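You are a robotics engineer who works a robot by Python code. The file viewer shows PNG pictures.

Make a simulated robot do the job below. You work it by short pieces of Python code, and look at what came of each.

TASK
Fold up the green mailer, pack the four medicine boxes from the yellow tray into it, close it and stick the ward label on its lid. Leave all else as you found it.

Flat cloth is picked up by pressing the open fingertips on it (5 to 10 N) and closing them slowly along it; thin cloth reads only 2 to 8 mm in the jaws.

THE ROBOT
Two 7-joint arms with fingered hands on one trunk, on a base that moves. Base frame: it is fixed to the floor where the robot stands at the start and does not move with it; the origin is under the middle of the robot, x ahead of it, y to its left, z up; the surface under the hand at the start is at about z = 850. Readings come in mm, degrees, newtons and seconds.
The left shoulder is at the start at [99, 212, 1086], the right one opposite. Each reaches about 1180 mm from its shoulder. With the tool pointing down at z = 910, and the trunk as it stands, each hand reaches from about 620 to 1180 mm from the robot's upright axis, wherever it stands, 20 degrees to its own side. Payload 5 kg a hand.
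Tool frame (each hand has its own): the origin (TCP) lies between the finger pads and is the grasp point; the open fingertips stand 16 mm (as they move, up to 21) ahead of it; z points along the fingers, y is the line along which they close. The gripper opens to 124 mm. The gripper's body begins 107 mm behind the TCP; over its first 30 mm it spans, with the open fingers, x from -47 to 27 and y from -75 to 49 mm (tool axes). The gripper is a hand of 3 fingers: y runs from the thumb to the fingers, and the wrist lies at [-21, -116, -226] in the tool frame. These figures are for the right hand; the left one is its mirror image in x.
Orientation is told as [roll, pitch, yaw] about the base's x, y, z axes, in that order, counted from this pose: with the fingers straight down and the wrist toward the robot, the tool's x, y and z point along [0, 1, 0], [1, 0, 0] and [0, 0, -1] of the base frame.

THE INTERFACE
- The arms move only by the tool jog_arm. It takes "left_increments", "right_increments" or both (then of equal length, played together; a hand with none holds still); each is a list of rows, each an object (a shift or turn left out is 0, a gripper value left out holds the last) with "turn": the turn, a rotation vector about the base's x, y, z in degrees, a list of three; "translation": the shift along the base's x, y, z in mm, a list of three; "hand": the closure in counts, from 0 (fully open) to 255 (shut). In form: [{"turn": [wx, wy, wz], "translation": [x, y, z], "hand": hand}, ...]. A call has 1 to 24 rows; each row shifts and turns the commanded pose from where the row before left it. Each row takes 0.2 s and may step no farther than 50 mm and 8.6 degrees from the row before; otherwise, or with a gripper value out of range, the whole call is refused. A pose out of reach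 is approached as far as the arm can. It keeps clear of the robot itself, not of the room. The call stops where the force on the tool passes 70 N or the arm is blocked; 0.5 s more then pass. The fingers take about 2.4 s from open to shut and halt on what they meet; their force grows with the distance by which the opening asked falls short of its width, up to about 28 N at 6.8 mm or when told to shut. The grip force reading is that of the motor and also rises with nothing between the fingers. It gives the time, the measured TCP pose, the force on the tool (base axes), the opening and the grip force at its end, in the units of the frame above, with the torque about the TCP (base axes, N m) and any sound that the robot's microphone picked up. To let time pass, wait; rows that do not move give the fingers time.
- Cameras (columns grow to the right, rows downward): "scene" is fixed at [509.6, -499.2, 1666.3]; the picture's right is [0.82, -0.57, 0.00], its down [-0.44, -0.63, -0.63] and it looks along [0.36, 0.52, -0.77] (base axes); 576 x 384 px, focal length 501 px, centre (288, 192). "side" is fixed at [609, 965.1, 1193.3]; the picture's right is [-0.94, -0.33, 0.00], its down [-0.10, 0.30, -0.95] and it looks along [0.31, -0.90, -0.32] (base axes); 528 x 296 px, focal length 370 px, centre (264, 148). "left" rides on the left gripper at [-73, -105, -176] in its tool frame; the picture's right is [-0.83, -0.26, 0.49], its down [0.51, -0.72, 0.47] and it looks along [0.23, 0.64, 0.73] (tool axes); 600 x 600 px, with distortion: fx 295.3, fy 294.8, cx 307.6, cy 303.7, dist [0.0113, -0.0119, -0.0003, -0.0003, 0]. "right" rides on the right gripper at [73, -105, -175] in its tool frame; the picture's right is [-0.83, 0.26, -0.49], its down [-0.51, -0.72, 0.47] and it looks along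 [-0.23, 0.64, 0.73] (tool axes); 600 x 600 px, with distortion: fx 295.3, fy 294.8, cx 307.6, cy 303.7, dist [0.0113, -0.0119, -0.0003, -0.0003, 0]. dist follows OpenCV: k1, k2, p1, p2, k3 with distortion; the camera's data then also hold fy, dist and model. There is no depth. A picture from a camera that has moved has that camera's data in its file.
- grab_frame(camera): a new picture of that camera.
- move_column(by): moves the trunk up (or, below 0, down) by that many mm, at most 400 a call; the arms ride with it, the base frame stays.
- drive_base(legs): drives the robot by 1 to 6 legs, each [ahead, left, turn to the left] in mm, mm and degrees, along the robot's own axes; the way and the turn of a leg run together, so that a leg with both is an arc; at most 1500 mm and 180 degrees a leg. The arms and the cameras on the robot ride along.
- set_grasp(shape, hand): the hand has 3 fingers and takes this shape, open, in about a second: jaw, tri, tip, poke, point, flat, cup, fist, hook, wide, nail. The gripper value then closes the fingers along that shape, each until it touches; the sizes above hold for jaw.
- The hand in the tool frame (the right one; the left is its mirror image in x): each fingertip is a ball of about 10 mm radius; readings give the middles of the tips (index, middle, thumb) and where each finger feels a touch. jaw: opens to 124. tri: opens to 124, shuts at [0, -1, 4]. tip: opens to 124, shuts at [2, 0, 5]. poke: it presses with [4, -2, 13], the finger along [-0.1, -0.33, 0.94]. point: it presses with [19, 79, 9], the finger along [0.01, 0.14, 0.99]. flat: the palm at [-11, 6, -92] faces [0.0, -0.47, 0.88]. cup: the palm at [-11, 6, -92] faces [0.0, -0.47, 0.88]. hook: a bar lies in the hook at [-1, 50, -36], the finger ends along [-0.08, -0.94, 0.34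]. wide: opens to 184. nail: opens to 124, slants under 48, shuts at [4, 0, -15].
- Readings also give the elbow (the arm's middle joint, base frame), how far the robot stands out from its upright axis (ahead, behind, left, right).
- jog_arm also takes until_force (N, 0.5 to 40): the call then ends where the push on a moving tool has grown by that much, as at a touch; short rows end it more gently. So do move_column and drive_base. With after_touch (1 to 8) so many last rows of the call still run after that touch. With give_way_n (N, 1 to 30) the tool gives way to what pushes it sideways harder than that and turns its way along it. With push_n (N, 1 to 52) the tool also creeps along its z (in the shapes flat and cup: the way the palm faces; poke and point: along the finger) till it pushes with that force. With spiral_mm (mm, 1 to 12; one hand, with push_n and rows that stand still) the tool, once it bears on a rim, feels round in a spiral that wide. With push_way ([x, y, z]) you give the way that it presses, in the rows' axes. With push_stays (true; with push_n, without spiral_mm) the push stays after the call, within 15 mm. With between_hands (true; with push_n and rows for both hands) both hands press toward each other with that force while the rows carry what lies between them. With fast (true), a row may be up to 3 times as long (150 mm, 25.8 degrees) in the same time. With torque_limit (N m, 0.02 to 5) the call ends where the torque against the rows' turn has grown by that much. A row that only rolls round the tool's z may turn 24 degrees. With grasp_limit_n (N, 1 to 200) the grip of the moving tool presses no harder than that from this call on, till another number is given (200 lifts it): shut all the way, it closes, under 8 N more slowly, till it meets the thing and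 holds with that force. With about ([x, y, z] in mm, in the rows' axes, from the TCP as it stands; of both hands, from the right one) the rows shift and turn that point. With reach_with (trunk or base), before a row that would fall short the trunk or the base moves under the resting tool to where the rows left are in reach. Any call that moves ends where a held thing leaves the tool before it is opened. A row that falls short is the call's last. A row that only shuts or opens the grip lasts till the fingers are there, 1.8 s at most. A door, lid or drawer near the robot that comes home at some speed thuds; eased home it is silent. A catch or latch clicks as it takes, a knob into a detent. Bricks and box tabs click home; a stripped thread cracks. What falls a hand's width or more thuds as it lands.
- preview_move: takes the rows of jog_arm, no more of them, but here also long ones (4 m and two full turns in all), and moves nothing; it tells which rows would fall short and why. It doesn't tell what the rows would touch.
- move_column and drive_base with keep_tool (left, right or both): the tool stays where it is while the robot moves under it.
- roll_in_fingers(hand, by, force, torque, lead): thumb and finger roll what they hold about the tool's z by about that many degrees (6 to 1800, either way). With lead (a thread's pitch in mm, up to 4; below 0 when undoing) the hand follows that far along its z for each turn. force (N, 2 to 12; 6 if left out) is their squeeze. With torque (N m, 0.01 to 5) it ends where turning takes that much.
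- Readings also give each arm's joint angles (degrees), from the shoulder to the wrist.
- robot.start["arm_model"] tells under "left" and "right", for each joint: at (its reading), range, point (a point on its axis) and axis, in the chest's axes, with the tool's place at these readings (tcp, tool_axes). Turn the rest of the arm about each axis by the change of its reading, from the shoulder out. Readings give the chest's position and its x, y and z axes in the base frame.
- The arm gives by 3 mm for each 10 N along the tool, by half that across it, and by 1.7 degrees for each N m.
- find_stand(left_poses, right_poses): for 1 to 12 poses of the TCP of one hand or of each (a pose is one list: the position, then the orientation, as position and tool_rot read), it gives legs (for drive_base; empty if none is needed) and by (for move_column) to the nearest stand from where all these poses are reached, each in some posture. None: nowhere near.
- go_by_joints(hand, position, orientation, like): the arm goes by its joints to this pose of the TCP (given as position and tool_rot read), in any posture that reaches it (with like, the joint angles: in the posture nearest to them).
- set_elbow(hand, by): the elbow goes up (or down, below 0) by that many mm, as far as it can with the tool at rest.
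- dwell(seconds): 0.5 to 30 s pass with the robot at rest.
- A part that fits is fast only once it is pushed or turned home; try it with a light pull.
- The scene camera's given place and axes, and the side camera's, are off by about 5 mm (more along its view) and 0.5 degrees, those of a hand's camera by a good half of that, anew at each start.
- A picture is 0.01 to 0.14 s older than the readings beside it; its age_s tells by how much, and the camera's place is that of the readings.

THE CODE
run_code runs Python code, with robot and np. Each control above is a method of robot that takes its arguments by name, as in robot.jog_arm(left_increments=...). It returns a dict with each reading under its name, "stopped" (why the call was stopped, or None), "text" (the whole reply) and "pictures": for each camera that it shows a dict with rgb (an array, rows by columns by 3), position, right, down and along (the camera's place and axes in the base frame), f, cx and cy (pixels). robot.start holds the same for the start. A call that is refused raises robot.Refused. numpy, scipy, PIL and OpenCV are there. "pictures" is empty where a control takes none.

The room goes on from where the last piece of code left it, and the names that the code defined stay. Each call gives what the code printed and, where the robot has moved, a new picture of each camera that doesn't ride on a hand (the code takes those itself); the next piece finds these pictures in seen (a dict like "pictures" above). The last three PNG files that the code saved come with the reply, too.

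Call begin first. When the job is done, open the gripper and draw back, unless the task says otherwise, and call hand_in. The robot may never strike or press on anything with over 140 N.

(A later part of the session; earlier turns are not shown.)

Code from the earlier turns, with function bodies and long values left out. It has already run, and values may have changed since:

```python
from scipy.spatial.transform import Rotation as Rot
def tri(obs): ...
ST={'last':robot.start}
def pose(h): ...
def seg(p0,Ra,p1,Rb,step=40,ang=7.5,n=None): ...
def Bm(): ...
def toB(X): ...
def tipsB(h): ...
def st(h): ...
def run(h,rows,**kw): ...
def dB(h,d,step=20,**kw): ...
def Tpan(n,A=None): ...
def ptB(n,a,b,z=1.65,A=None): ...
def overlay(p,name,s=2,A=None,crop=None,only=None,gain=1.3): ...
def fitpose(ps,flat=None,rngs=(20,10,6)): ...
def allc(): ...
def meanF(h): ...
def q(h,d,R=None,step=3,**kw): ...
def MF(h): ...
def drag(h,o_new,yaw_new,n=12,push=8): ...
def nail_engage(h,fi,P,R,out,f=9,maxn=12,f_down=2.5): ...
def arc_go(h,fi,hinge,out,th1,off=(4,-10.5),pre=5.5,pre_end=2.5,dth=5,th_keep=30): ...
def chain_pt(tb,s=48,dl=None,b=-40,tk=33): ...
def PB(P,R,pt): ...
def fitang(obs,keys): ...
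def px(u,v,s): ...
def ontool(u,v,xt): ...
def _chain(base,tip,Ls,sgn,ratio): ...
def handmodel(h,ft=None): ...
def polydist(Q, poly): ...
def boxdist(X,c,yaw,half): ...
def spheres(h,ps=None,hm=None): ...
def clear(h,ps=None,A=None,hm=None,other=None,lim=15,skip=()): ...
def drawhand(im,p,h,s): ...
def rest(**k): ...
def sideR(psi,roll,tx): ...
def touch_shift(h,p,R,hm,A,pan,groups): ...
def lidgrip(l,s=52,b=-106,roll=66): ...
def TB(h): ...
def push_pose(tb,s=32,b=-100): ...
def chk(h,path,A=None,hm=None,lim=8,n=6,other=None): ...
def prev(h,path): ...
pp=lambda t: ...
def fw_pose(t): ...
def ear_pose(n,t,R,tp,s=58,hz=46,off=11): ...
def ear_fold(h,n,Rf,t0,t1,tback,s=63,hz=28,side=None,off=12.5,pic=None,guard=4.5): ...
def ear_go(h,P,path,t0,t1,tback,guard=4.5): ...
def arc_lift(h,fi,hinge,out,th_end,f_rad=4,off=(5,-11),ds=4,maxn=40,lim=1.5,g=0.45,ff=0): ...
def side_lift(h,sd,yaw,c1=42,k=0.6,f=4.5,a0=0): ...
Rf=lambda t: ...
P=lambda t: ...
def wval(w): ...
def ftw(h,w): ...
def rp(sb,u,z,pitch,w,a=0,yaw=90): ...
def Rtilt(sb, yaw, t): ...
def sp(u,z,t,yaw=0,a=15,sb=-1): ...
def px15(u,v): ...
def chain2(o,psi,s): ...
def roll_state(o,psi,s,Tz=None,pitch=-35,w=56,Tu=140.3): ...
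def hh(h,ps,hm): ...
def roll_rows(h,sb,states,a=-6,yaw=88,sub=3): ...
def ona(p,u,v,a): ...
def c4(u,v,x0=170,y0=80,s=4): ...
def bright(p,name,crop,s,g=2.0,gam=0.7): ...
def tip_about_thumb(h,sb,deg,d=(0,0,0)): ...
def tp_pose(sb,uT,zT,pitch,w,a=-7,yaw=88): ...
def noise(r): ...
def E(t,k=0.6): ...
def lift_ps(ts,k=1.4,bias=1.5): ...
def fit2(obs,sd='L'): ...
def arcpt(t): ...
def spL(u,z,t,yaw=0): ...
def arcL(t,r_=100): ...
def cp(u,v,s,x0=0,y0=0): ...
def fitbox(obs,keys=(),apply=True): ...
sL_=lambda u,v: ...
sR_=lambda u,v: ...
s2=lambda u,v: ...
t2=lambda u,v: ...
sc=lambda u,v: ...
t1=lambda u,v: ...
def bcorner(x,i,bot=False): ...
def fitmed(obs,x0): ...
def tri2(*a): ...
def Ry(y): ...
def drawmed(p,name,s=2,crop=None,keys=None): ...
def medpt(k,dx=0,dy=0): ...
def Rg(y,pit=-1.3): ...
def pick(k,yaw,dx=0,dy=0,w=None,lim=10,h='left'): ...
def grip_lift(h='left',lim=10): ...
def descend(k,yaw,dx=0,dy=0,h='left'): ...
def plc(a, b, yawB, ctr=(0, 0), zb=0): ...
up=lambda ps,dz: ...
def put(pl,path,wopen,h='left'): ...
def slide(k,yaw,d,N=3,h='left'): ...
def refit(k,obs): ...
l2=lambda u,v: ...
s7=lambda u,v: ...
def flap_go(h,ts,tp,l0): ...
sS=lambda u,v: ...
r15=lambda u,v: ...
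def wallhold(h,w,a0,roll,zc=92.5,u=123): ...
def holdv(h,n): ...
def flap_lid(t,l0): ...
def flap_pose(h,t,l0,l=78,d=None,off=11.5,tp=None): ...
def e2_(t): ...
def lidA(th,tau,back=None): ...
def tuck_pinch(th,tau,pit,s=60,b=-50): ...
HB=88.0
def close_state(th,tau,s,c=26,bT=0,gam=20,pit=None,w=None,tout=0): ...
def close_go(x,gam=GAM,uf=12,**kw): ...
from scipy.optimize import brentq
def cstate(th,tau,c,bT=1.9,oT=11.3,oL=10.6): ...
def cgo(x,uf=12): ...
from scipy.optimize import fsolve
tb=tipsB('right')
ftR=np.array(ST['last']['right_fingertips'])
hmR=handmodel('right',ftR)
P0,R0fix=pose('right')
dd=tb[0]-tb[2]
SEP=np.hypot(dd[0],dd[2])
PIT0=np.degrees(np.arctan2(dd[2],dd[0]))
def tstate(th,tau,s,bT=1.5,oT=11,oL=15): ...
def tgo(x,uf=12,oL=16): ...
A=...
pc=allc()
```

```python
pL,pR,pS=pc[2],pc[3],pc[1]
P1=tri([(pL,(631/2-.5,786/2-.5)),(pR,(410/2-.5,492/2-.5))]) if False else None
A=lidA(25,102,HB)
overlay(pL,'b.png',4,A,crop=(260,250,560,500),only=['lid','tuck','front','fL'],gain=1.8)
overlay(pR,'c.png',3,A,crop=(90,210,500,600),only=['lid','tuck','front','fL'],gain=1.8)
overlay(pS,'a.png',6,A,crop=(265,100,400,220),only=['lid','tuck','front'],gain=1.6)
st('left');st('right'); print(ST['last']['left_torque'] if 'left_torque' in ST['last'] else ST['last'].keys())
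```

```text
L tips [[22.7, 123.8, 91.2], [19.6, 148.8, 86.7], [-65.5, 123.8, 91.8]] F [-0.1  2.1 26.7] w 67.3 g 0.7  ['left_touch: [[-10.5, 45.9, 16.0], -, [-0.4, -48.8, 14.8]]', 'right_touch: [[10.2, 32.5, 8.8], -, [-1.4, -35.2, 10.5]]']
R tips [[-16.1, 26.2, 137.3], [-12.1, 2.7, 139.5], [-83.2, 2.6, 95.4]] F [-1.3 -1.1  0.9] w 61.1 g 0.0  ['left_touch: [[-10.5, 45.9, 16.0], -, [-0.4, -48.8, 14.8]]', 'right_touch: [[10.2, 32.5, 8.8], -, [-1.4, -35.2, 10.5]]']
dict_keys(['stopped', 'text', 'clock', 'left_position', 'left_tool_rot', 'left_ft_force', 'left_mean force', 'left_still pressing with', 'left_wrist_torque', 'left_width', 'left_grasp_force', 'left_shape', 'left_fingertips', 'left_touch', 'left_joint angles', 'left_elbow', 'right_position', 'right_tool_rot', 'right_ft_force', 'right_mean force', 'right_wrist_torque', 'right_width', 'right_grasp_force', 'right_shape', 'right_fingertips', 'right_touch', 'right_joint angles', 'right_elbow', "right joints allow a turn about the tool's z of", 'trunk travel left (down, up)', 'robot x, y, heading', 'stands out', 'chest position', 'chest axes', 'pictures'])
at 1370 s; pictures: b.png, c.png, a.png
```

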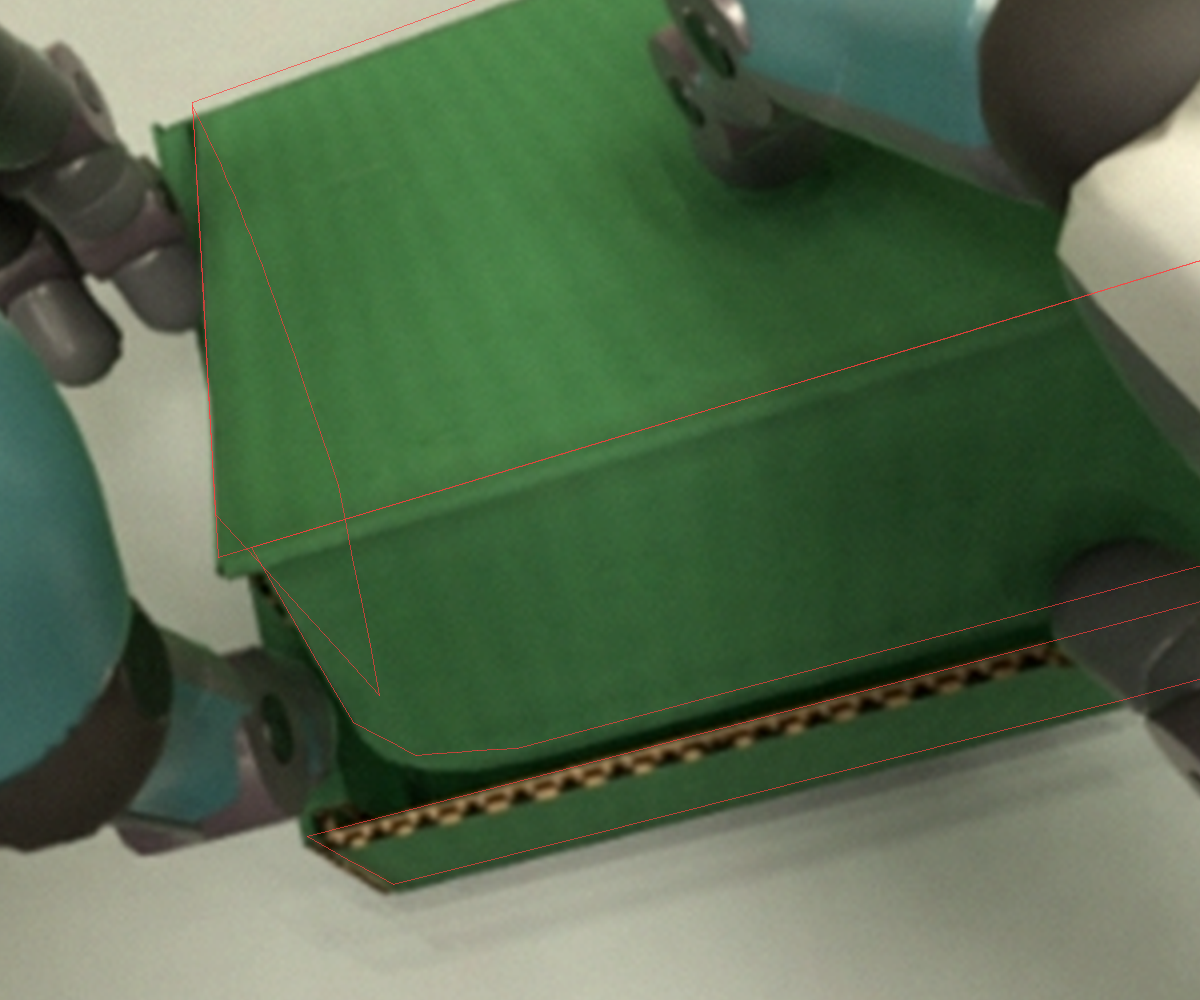

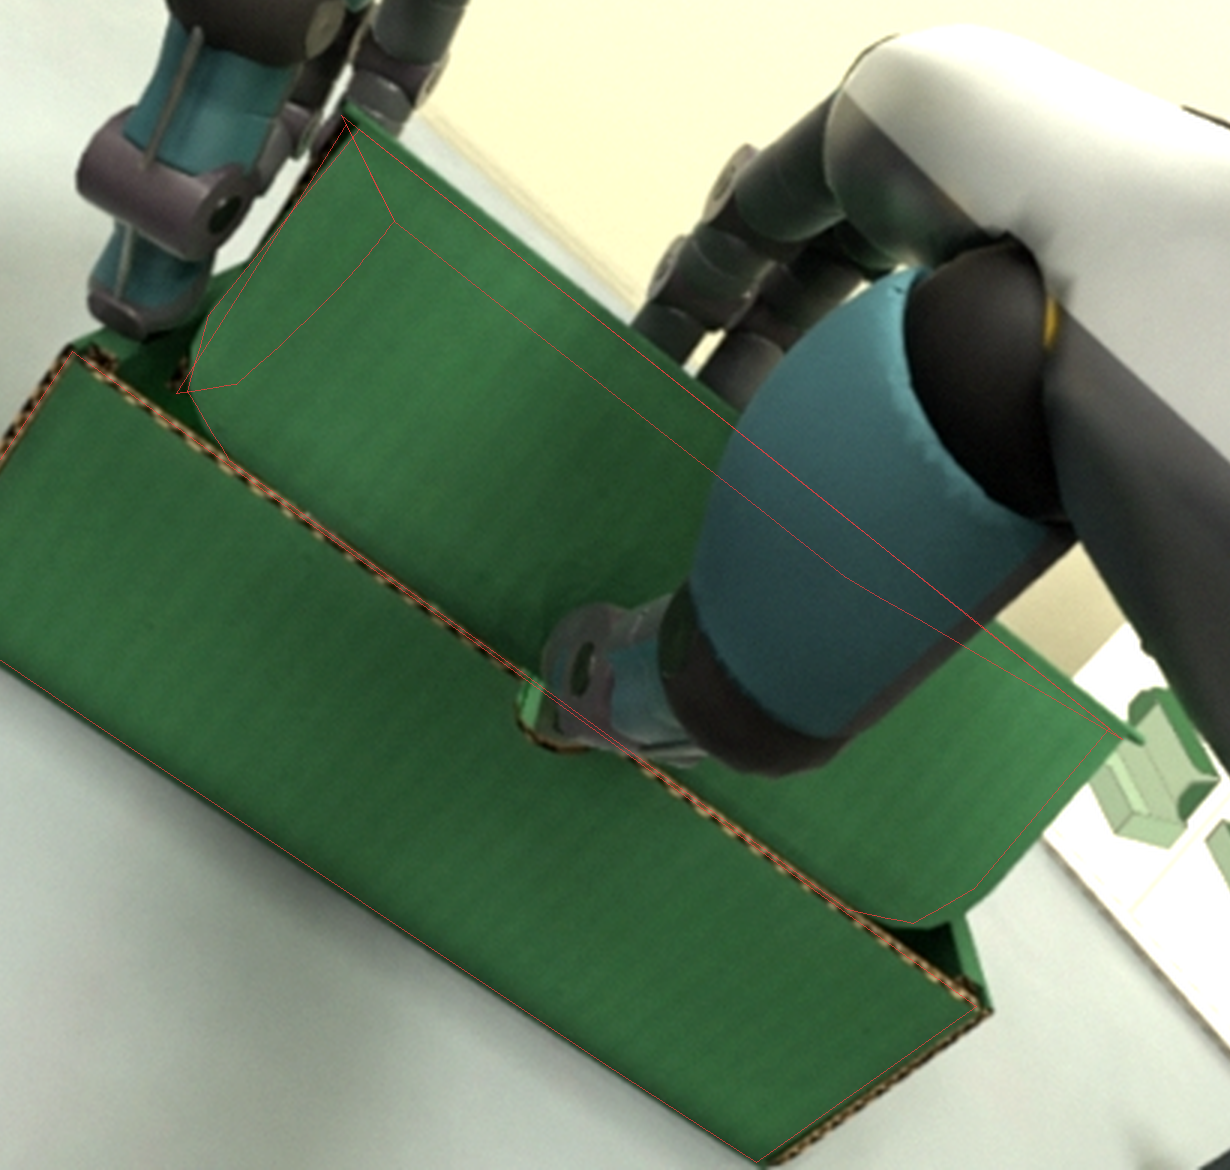

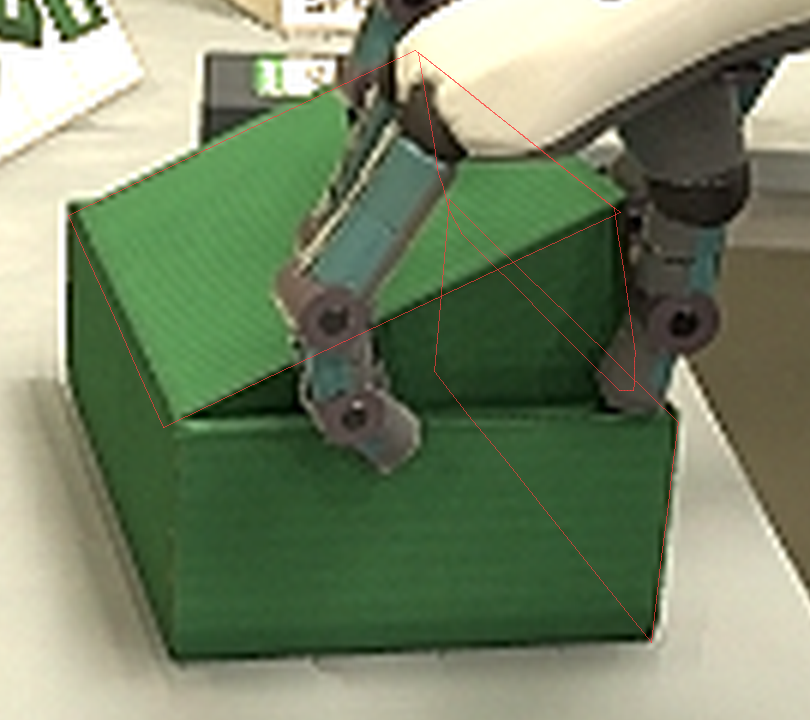

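```python
def istate(th,c,pit,bI=24,oL=10.3):
    A=lidA(th,100,HB); Fi=ptB('lid',314-c,bI,-oL,A)
    R_=Rot.from_rotvec(Bm()[:,1]*(-(pit-PIT0)),degrees=True).as_matrix()@R0fix
    return PB(Fi,R_,ftR[0]),Fi,A
def igo(x,uf=12,**kw):
    ps,Fi,A=istate(*x,**kw); g=hh('right',ps,hmR)
    if g[0]<12: print('too near',g); return dict(stopped='near'),A
    rows=seg(*pose('right'),*ps,4,2.5)
    r=run('right',rows+[{}]*3,until_force=uf); l=ST['last']
    print(x,'F',MF('right'),'w',l['right_width'],'g',l['right_grasp_force'],tipsB('right')[[0,2]].tolist(),l.get('right_touch'),'LF',MF('left'),noise(r),r['stopped'])
    return r,A
A=lidA(24.3,100,HB); R_,t_=Tpan('lid',A); print((tipsB('right')[0]-t_)@R_)
for x in [(22,43,27),(20,43,21),(19,43,18)]:
    ps,Fi,A=istate(*x); print(x,Fi.round(1),toB(ps[0]+ps[1]@ftR[2]).round(1),hh('right',ps,hmR))
for x in [(22,43,27),(20,43,21),(19,43,18)]:
    r,A=igo(x)
    if r['stopped']: break
pc=allc()
overlay(pc[1],'a.png',6,A,crop=(265,100,400,220),only=['lid','front'],gain=1.6)
overlay(pc[2],'b.png',4,A,crop=(260,250,560,500),only=[],gain=1.8)
overlay(pc[3],'c.png',2,A,only=[],gain=1.6)
```

```text
[271.16  26.2  -10.01]
(22, 43, 27) [-18.1  24.  133.5] [-89.3   2.   97.2] (50, np.str_('palm'), np.str_('cam'))
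(20, 43, 21) [-19.9  24.  130. ] [-94.5   2.  101.3] (48, np.str_('palm'), np.str_('cam'))
(19, 43, 18) [-20.7  24.  128.2] [-96.8   2.  103.5] (47, np.str_('palm'), np.str_('cam'))
(22, 43, 27) F [0.78 1.1  2.35] w 61.4 g 0.1 [[-15.3, 24.1, 135.0], [-85.2, 0.5, 98.3]] [[10.3, 35.1, 10.9], None, None] LF [ 0.3   2.4  28.83] [] None
(20, 43, 21) F [ 1.96 -0.22  1.85] w 61.0 g 0.1 [[-19.8, 25.8, 129.8], [-92.9, 3.2, 102.1]] [[9.4, 34.4, 10.6], None, None] LF [ 0.13  3.08 28.98] [] None
(19, 43, 18) F [0.68 1.17 2.65] w 59.9 g 0.0 [[-21.6, 23.8, 126.7], [-94.5, 0.0, 103.4]] [[10.0, 34.9, 10.8], None, None] LF [ 0.53  2.8  28.74] [] None
at 1374 s; pictures: scene, side, a.png, b.png, c.png
```

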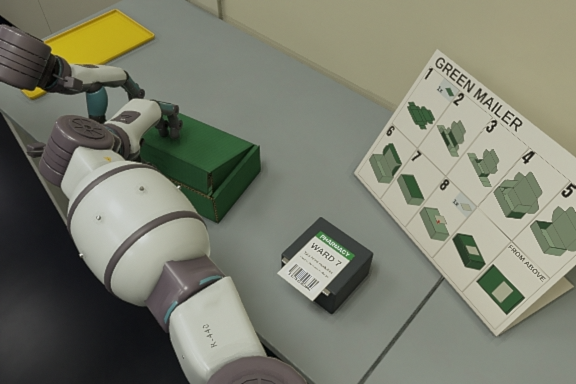

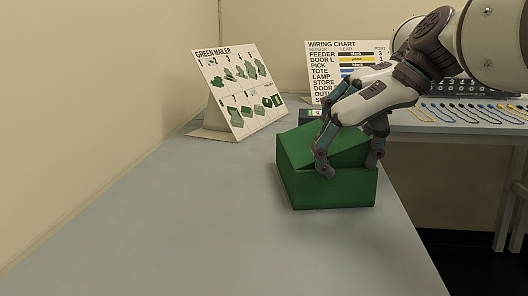

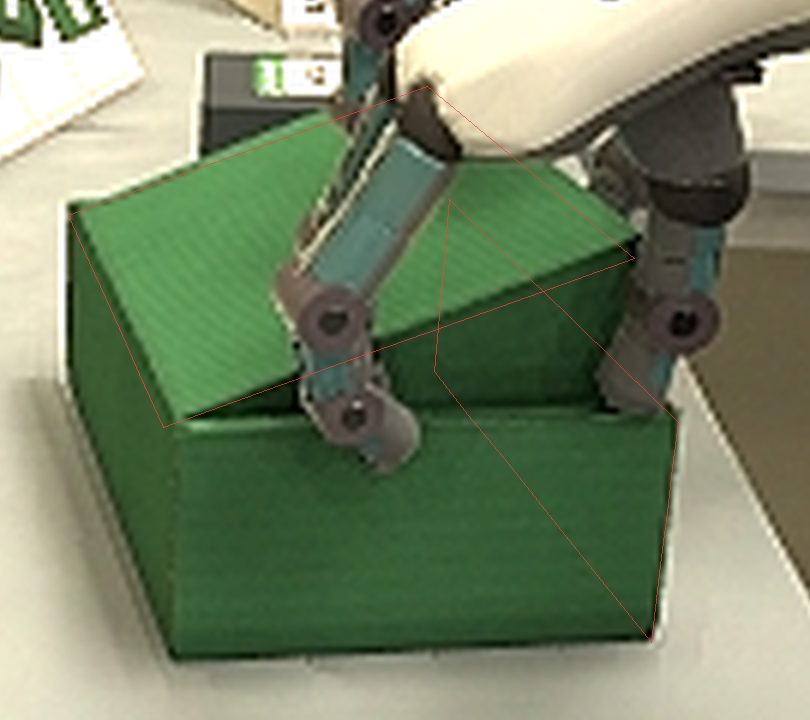

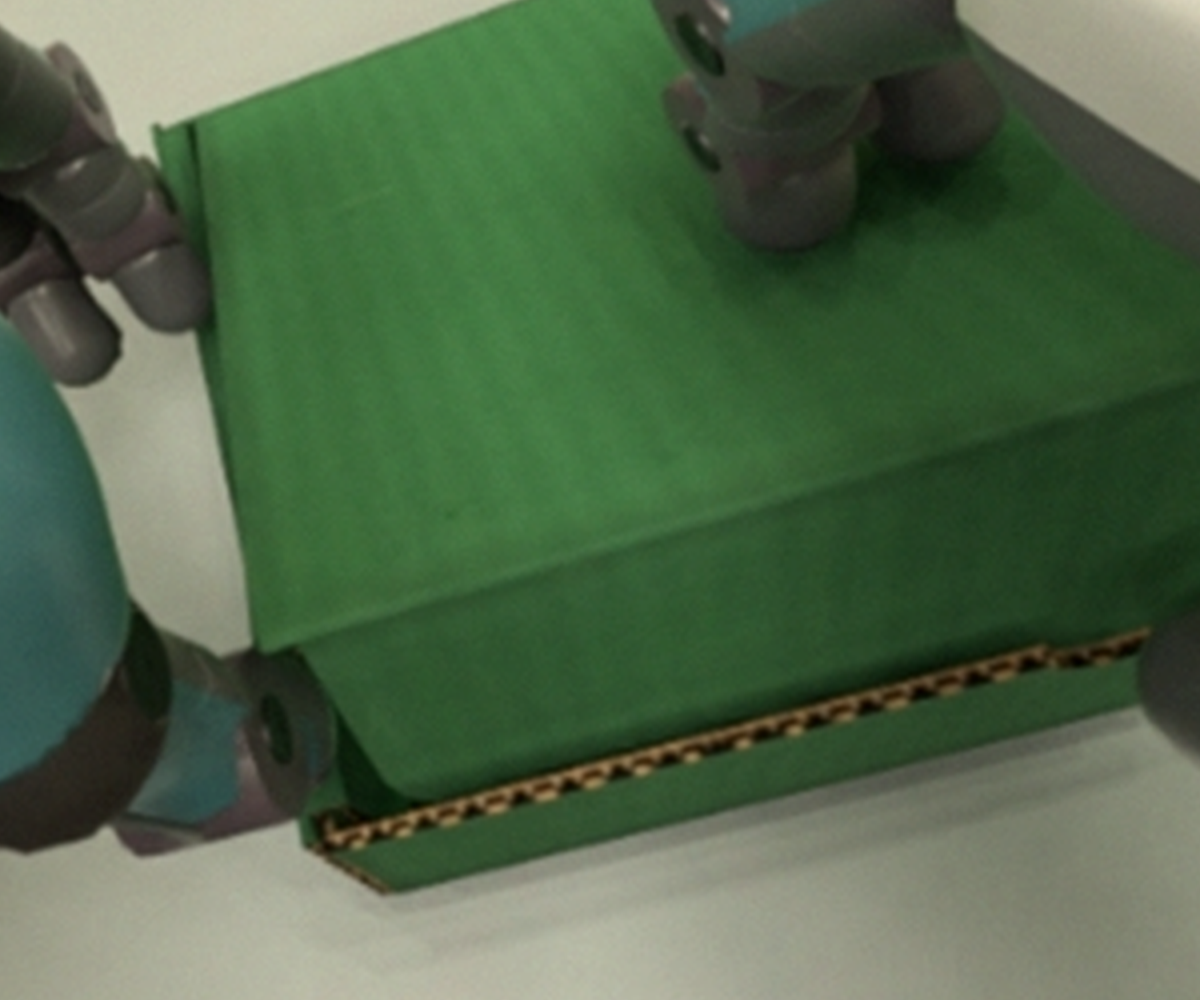

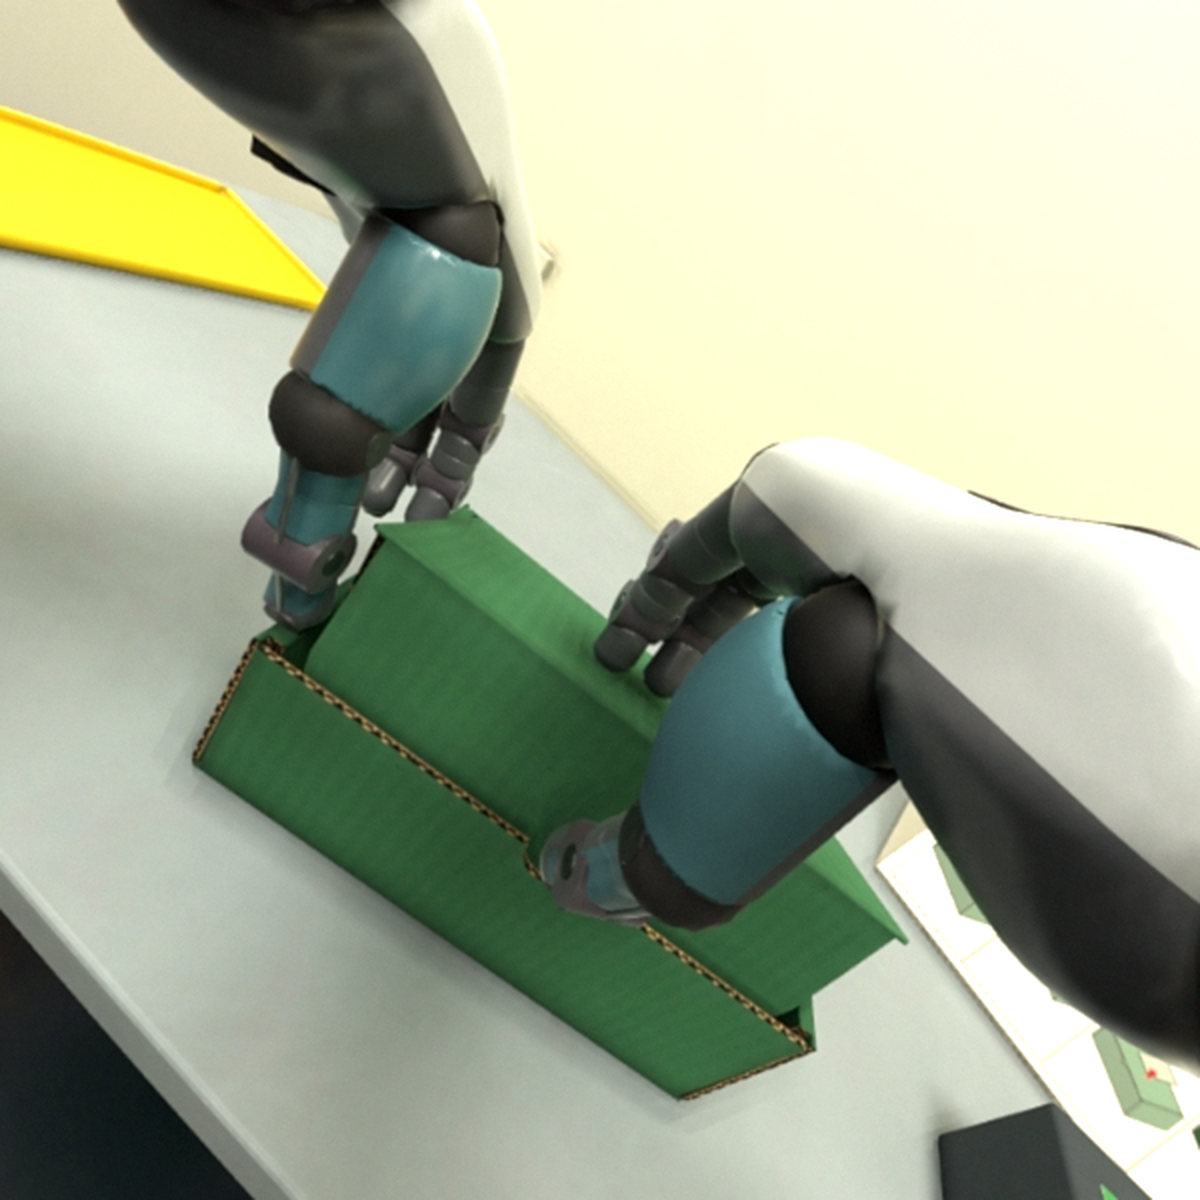

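```python
B=Bm()
rows=[{'translation':(B@np.array(v,float)).tolist()} for v in [(0,0,2)]*4+[(0,1,1.5)]*3+[(0,3,2)]*3+[(0,6,5)]*4]
r=run('left',rows); st('left'); st('right'); print(noise(r))
pc=allc(); bright(pc[1],'a.png',(250,60,420,230),5,1.4,0.9); bright(pc[2],'b.png',(200,200,600,560),3,1.5,0.9)
```

```text
L tips [[24.9, 161.4, 115.7], [21.8, 184.9, 111.9], [-64.4, 160.9, 114.7]] F [ 0.3 -0.1  0.3] w 68.2 g 0.0  ['right_touch: [[8.8, 35.0, 11.6], -, -]']
R tips [[-18.3, 22.0, 127.2], [-13.9, 0.1, 128.9], [-92.0, -0.9, 102.8]] F [-0.2  0.8  2.6] w 60.9 g 0.1  ['right_touch: [[8.8, 35.0, 11.6], -, -]']
[]
at 1378 s; pictures: scene, side, a.png, b.png
```

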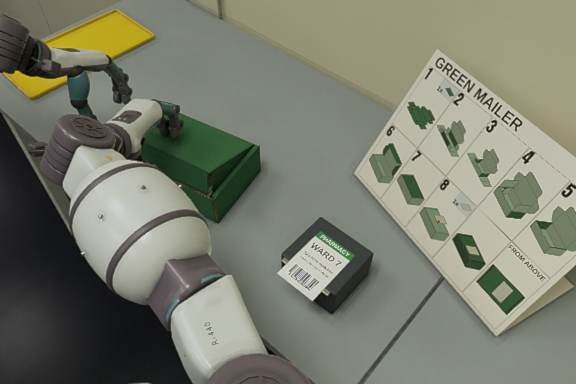

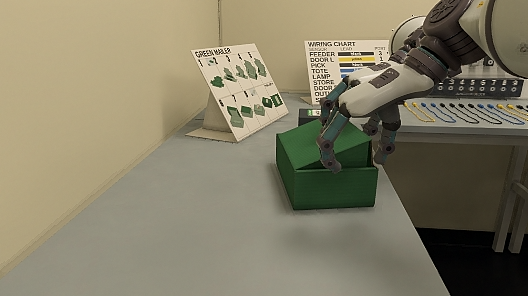

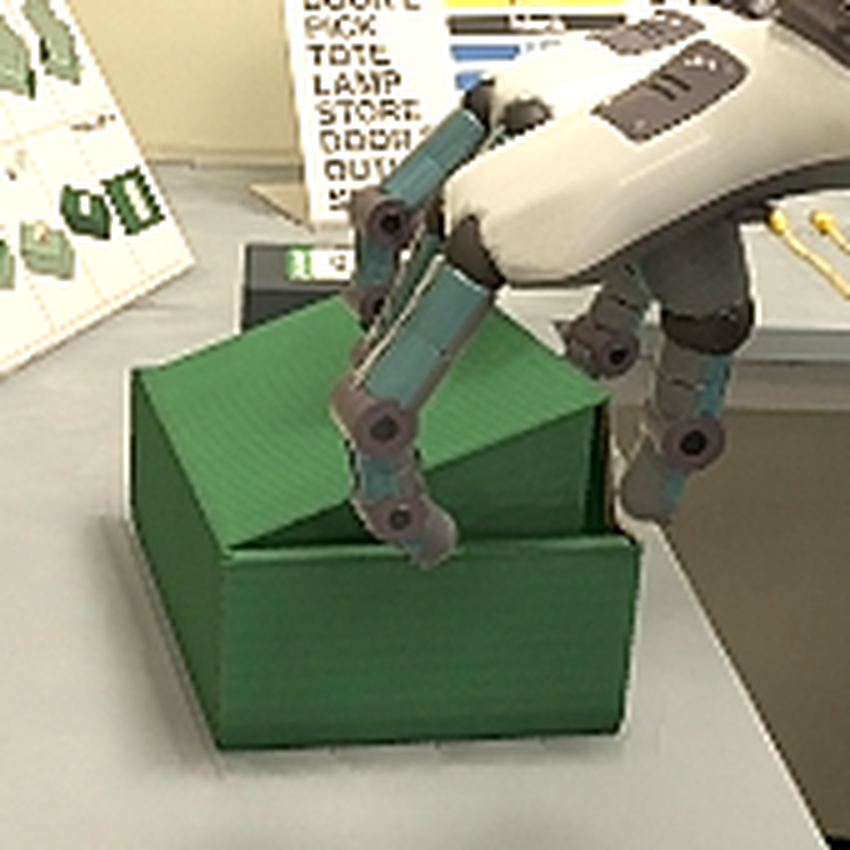

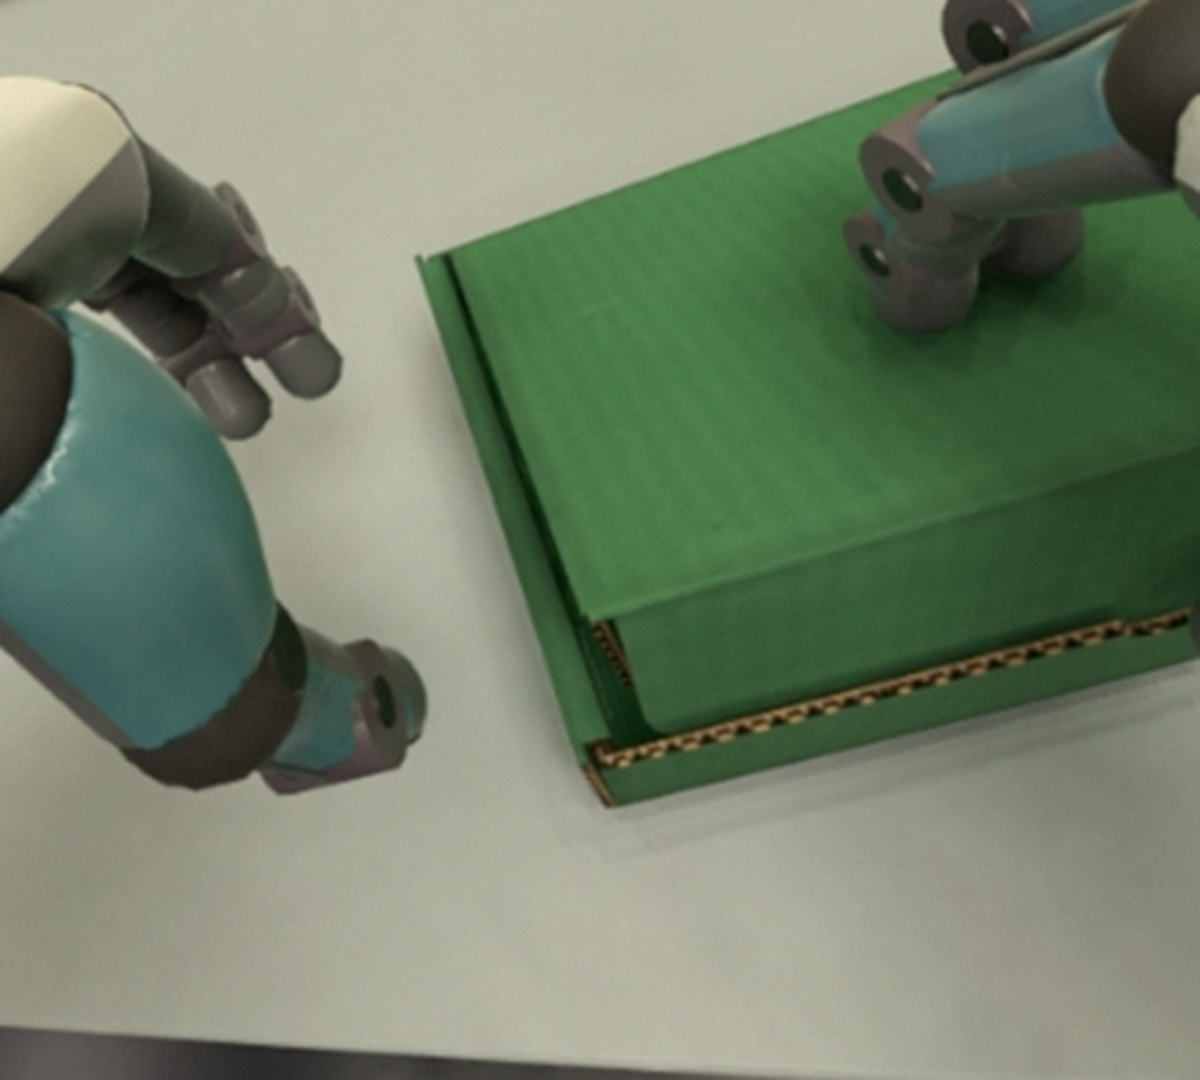

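```python
dB('left',[0,50,20])
for x in [(16,43,12),(12,43,6),(8,43,2),(5,43,0)]:
    r,A=igo(x,uf=10,bI=20)
    if r['stopped']: break
pc=allc(); bright(pc[1],'a.png',(250,60,420,230),5,1.4,0.9); bright(pc[2],'b.png',(200,200,600,560),3,1.5,0.9); bright(pc[3],'c.png',(0,200,600,600),2,1.5,0.9)
```

```text
L tips [[23.5, 210.1, 135.9], [20.4, 233.6, 132.2], [-65.8, 209.7, 135.3]] F [-0.3 -0.3 -0.3] w 68.2 g 0.2  []
(16, 43, 12) F [ 0.2  -0.12  2.07] w 61.3 g 0.1 [[-21.7, 20.4, 124.7], [-98.3, -2.5, 107.1]] [[11.8, 38.9, 14.3], [-9.7, 38.5, 15.7], None] LF [ 0.18 -0.15 -0.13] [] None
(12, 43, 6) F [0.31 0.41 1.54] w 59.9 g 0.2 [[-26.3, 20.5, 115.2], [-102.8, -2.2, 106.1]] [[13.8, 42.1, 16.9], None, None] LF [ 0.01 -0.1   0.14] [] None
(8, 43, 2) F [0.14 0.12 0.88] w 60.7 g 0.1 [[-30.0, 21.6, 108.1], [-107.2, -2.7, 103.8]] None LF [0.13 0.06 0.17] [] None
(5, 43, 0) F [ 0.05 -0.39  1.05] w 60.7 g 0.0 [[-28.9, 20.3, 102.6], [-106.9, -2.9, 101.8]] [[13.6, 42.6, 16.7], None, None] LF [-0.19 -0.23  0.1 ] [] None
at 1386 s; pictures: scene, side, a.png, b.png, c.png
```

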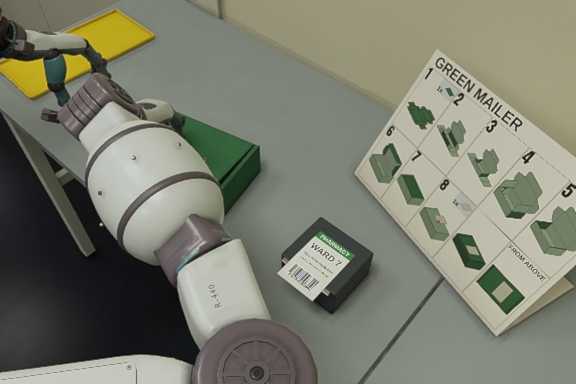

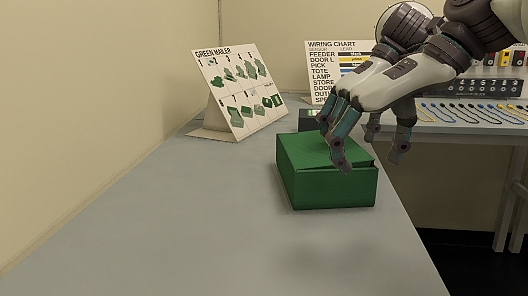

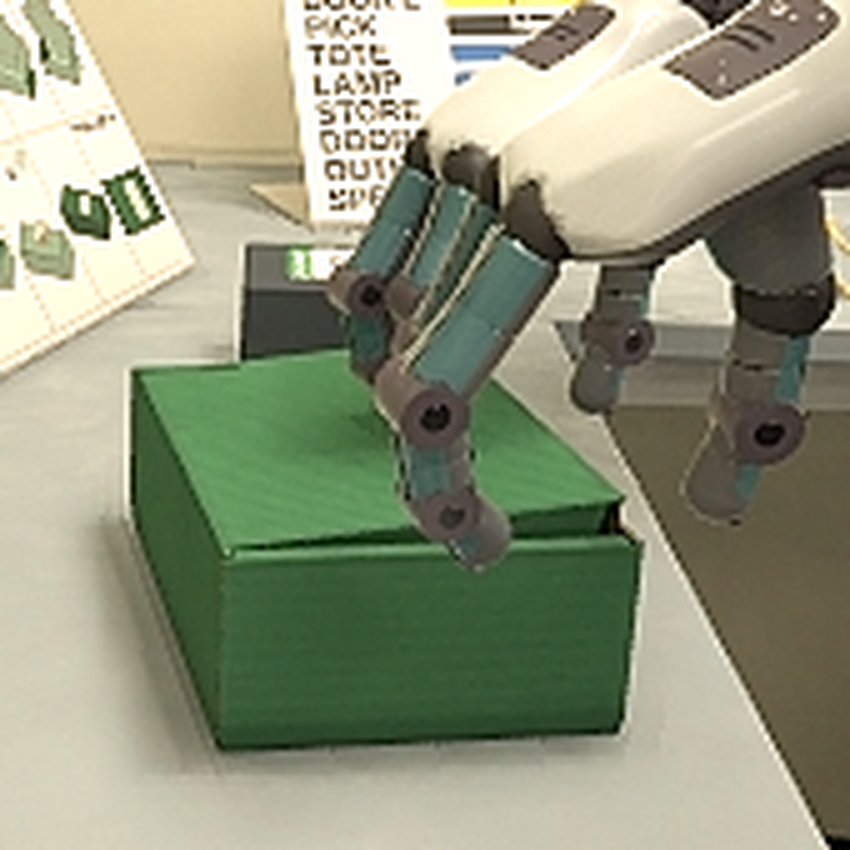

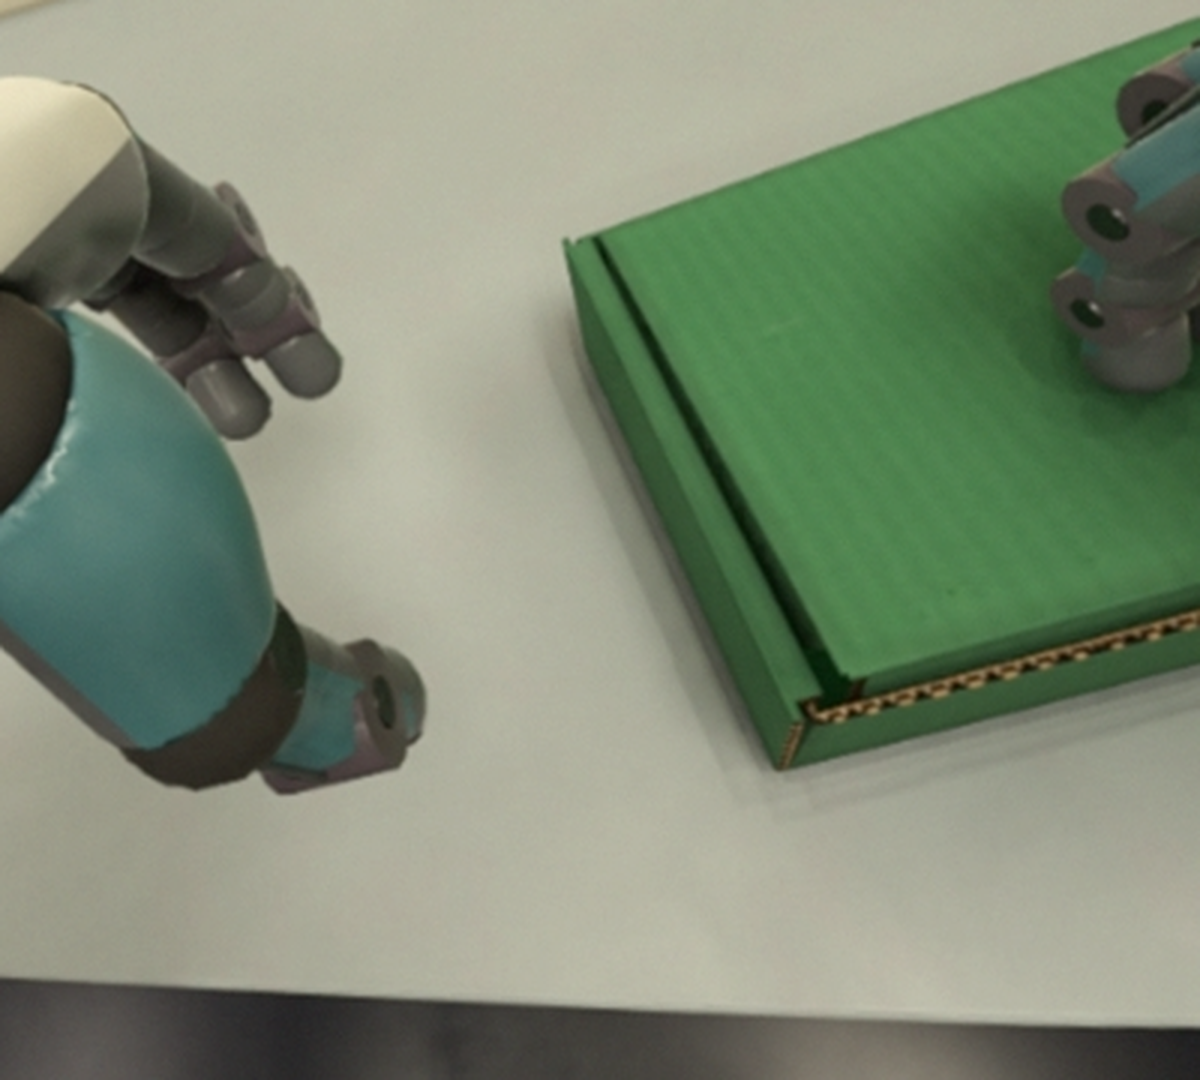

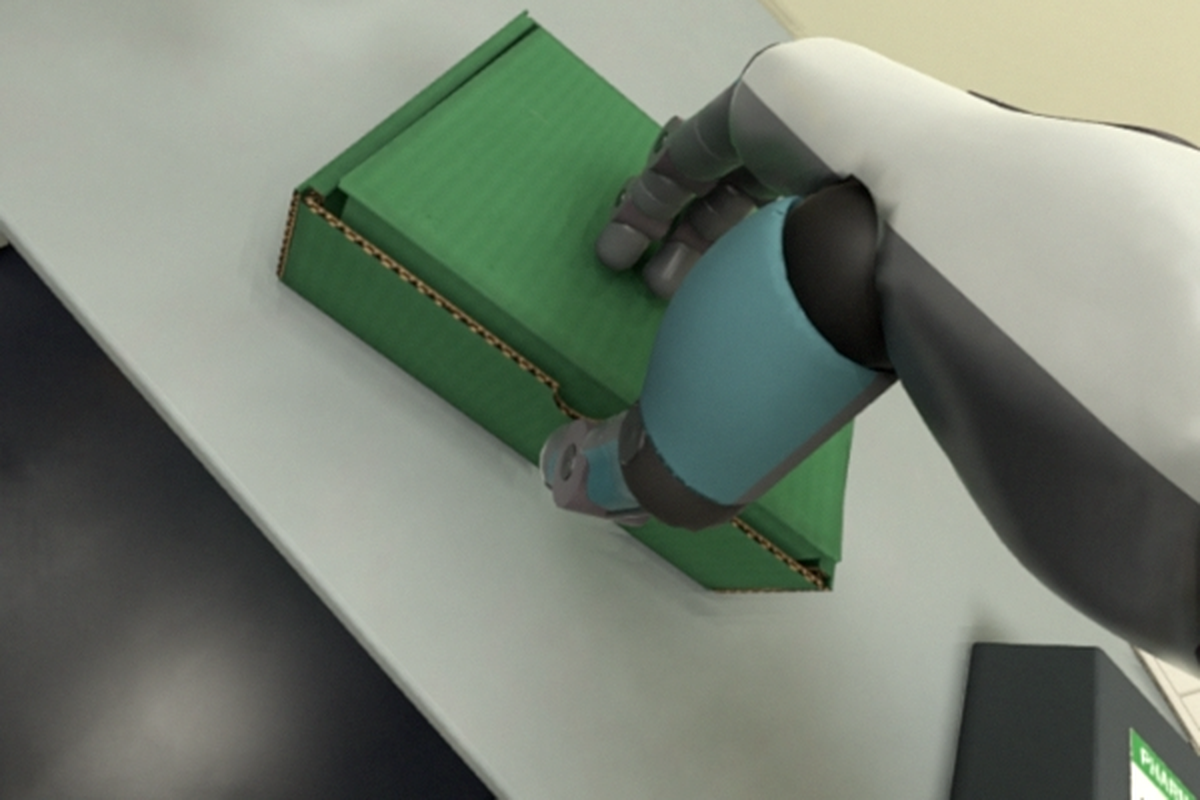

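```python
for k in range(9):
    r=run('right',[{'translation':[0,0,-1.0]}]*2+[{}]*3,until_force=7); l=ST['last']
    print(k,'F',MF('right'),tipsB('right')[[0,1]].tolist(),l.get('right_touch'),noise(r),r['stopped'])
    if r['stopped'] or MF('right')[2]>6: break
pc=allc(); bright(pc[1],'a.png',(250,60,420,230),5,1.4,0.9); bright(pc[2],'b.png',(200,200,600,560),3,1.5,0.9); bright(pc[3],'c.png',(0,200,600,600),2,1.5,0.9)
```

```text
0 F [0.11 0.31 1.41] [[-28.8, 19.4, 100.4], [-24.6, -2.8, 100.1]] [[13.1, 41.2, 16.5], None, None] [] None
1 F [ 0.08 -0.14  0.88] [[-28.7, 20.7, 98.9], [-23.9, -2.5, 97.9]] None [] None
2 F [ 0.03 -0.21  1.5 ] [[-29.0, 21.0, 96.2], [-24.3, -2.1, 96.0]] [[13.5, 42.6, 15.9], None, None] [] None
3 F [ 0.16 -0.22  1.33] [[-28.4, 22.0, 94.0], [-24.5, -3.8, 94.3]] [[14.1, 42.0, 16.1], None, None] [] None
4 F [0.13 0.06 1.03] [[-28.9, 21.1, 90.0], [-25.0, -2.5, 89.5]] [[13.6, 41.7, 15.1], None, None] [] None
5 F [-0.26 -0.21  0.52] [[-28.8, 20.7, 91.1], [-25.6, -2.7, 89.5]] None [] None
6 F [ 0.23 -0.38  3.14] [[-29.4, 21.2, 90.0], [-26.3, -2.3, 88.5]] [[13.7, 42.2, 15.8], [-12.5, 38.4, 16.3], None] [] None
7 F [-0.72  0.15  6.5 ] [[-30.5, 21.3, 89.5], [-26.2, -3.1, 89.2]] [[13.8, 42.4, 15.7], [-9.6, 38.3, 15.7], None] [] None
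at 1396 s; pictures: scene, side, a.png, b.png, c.png
```

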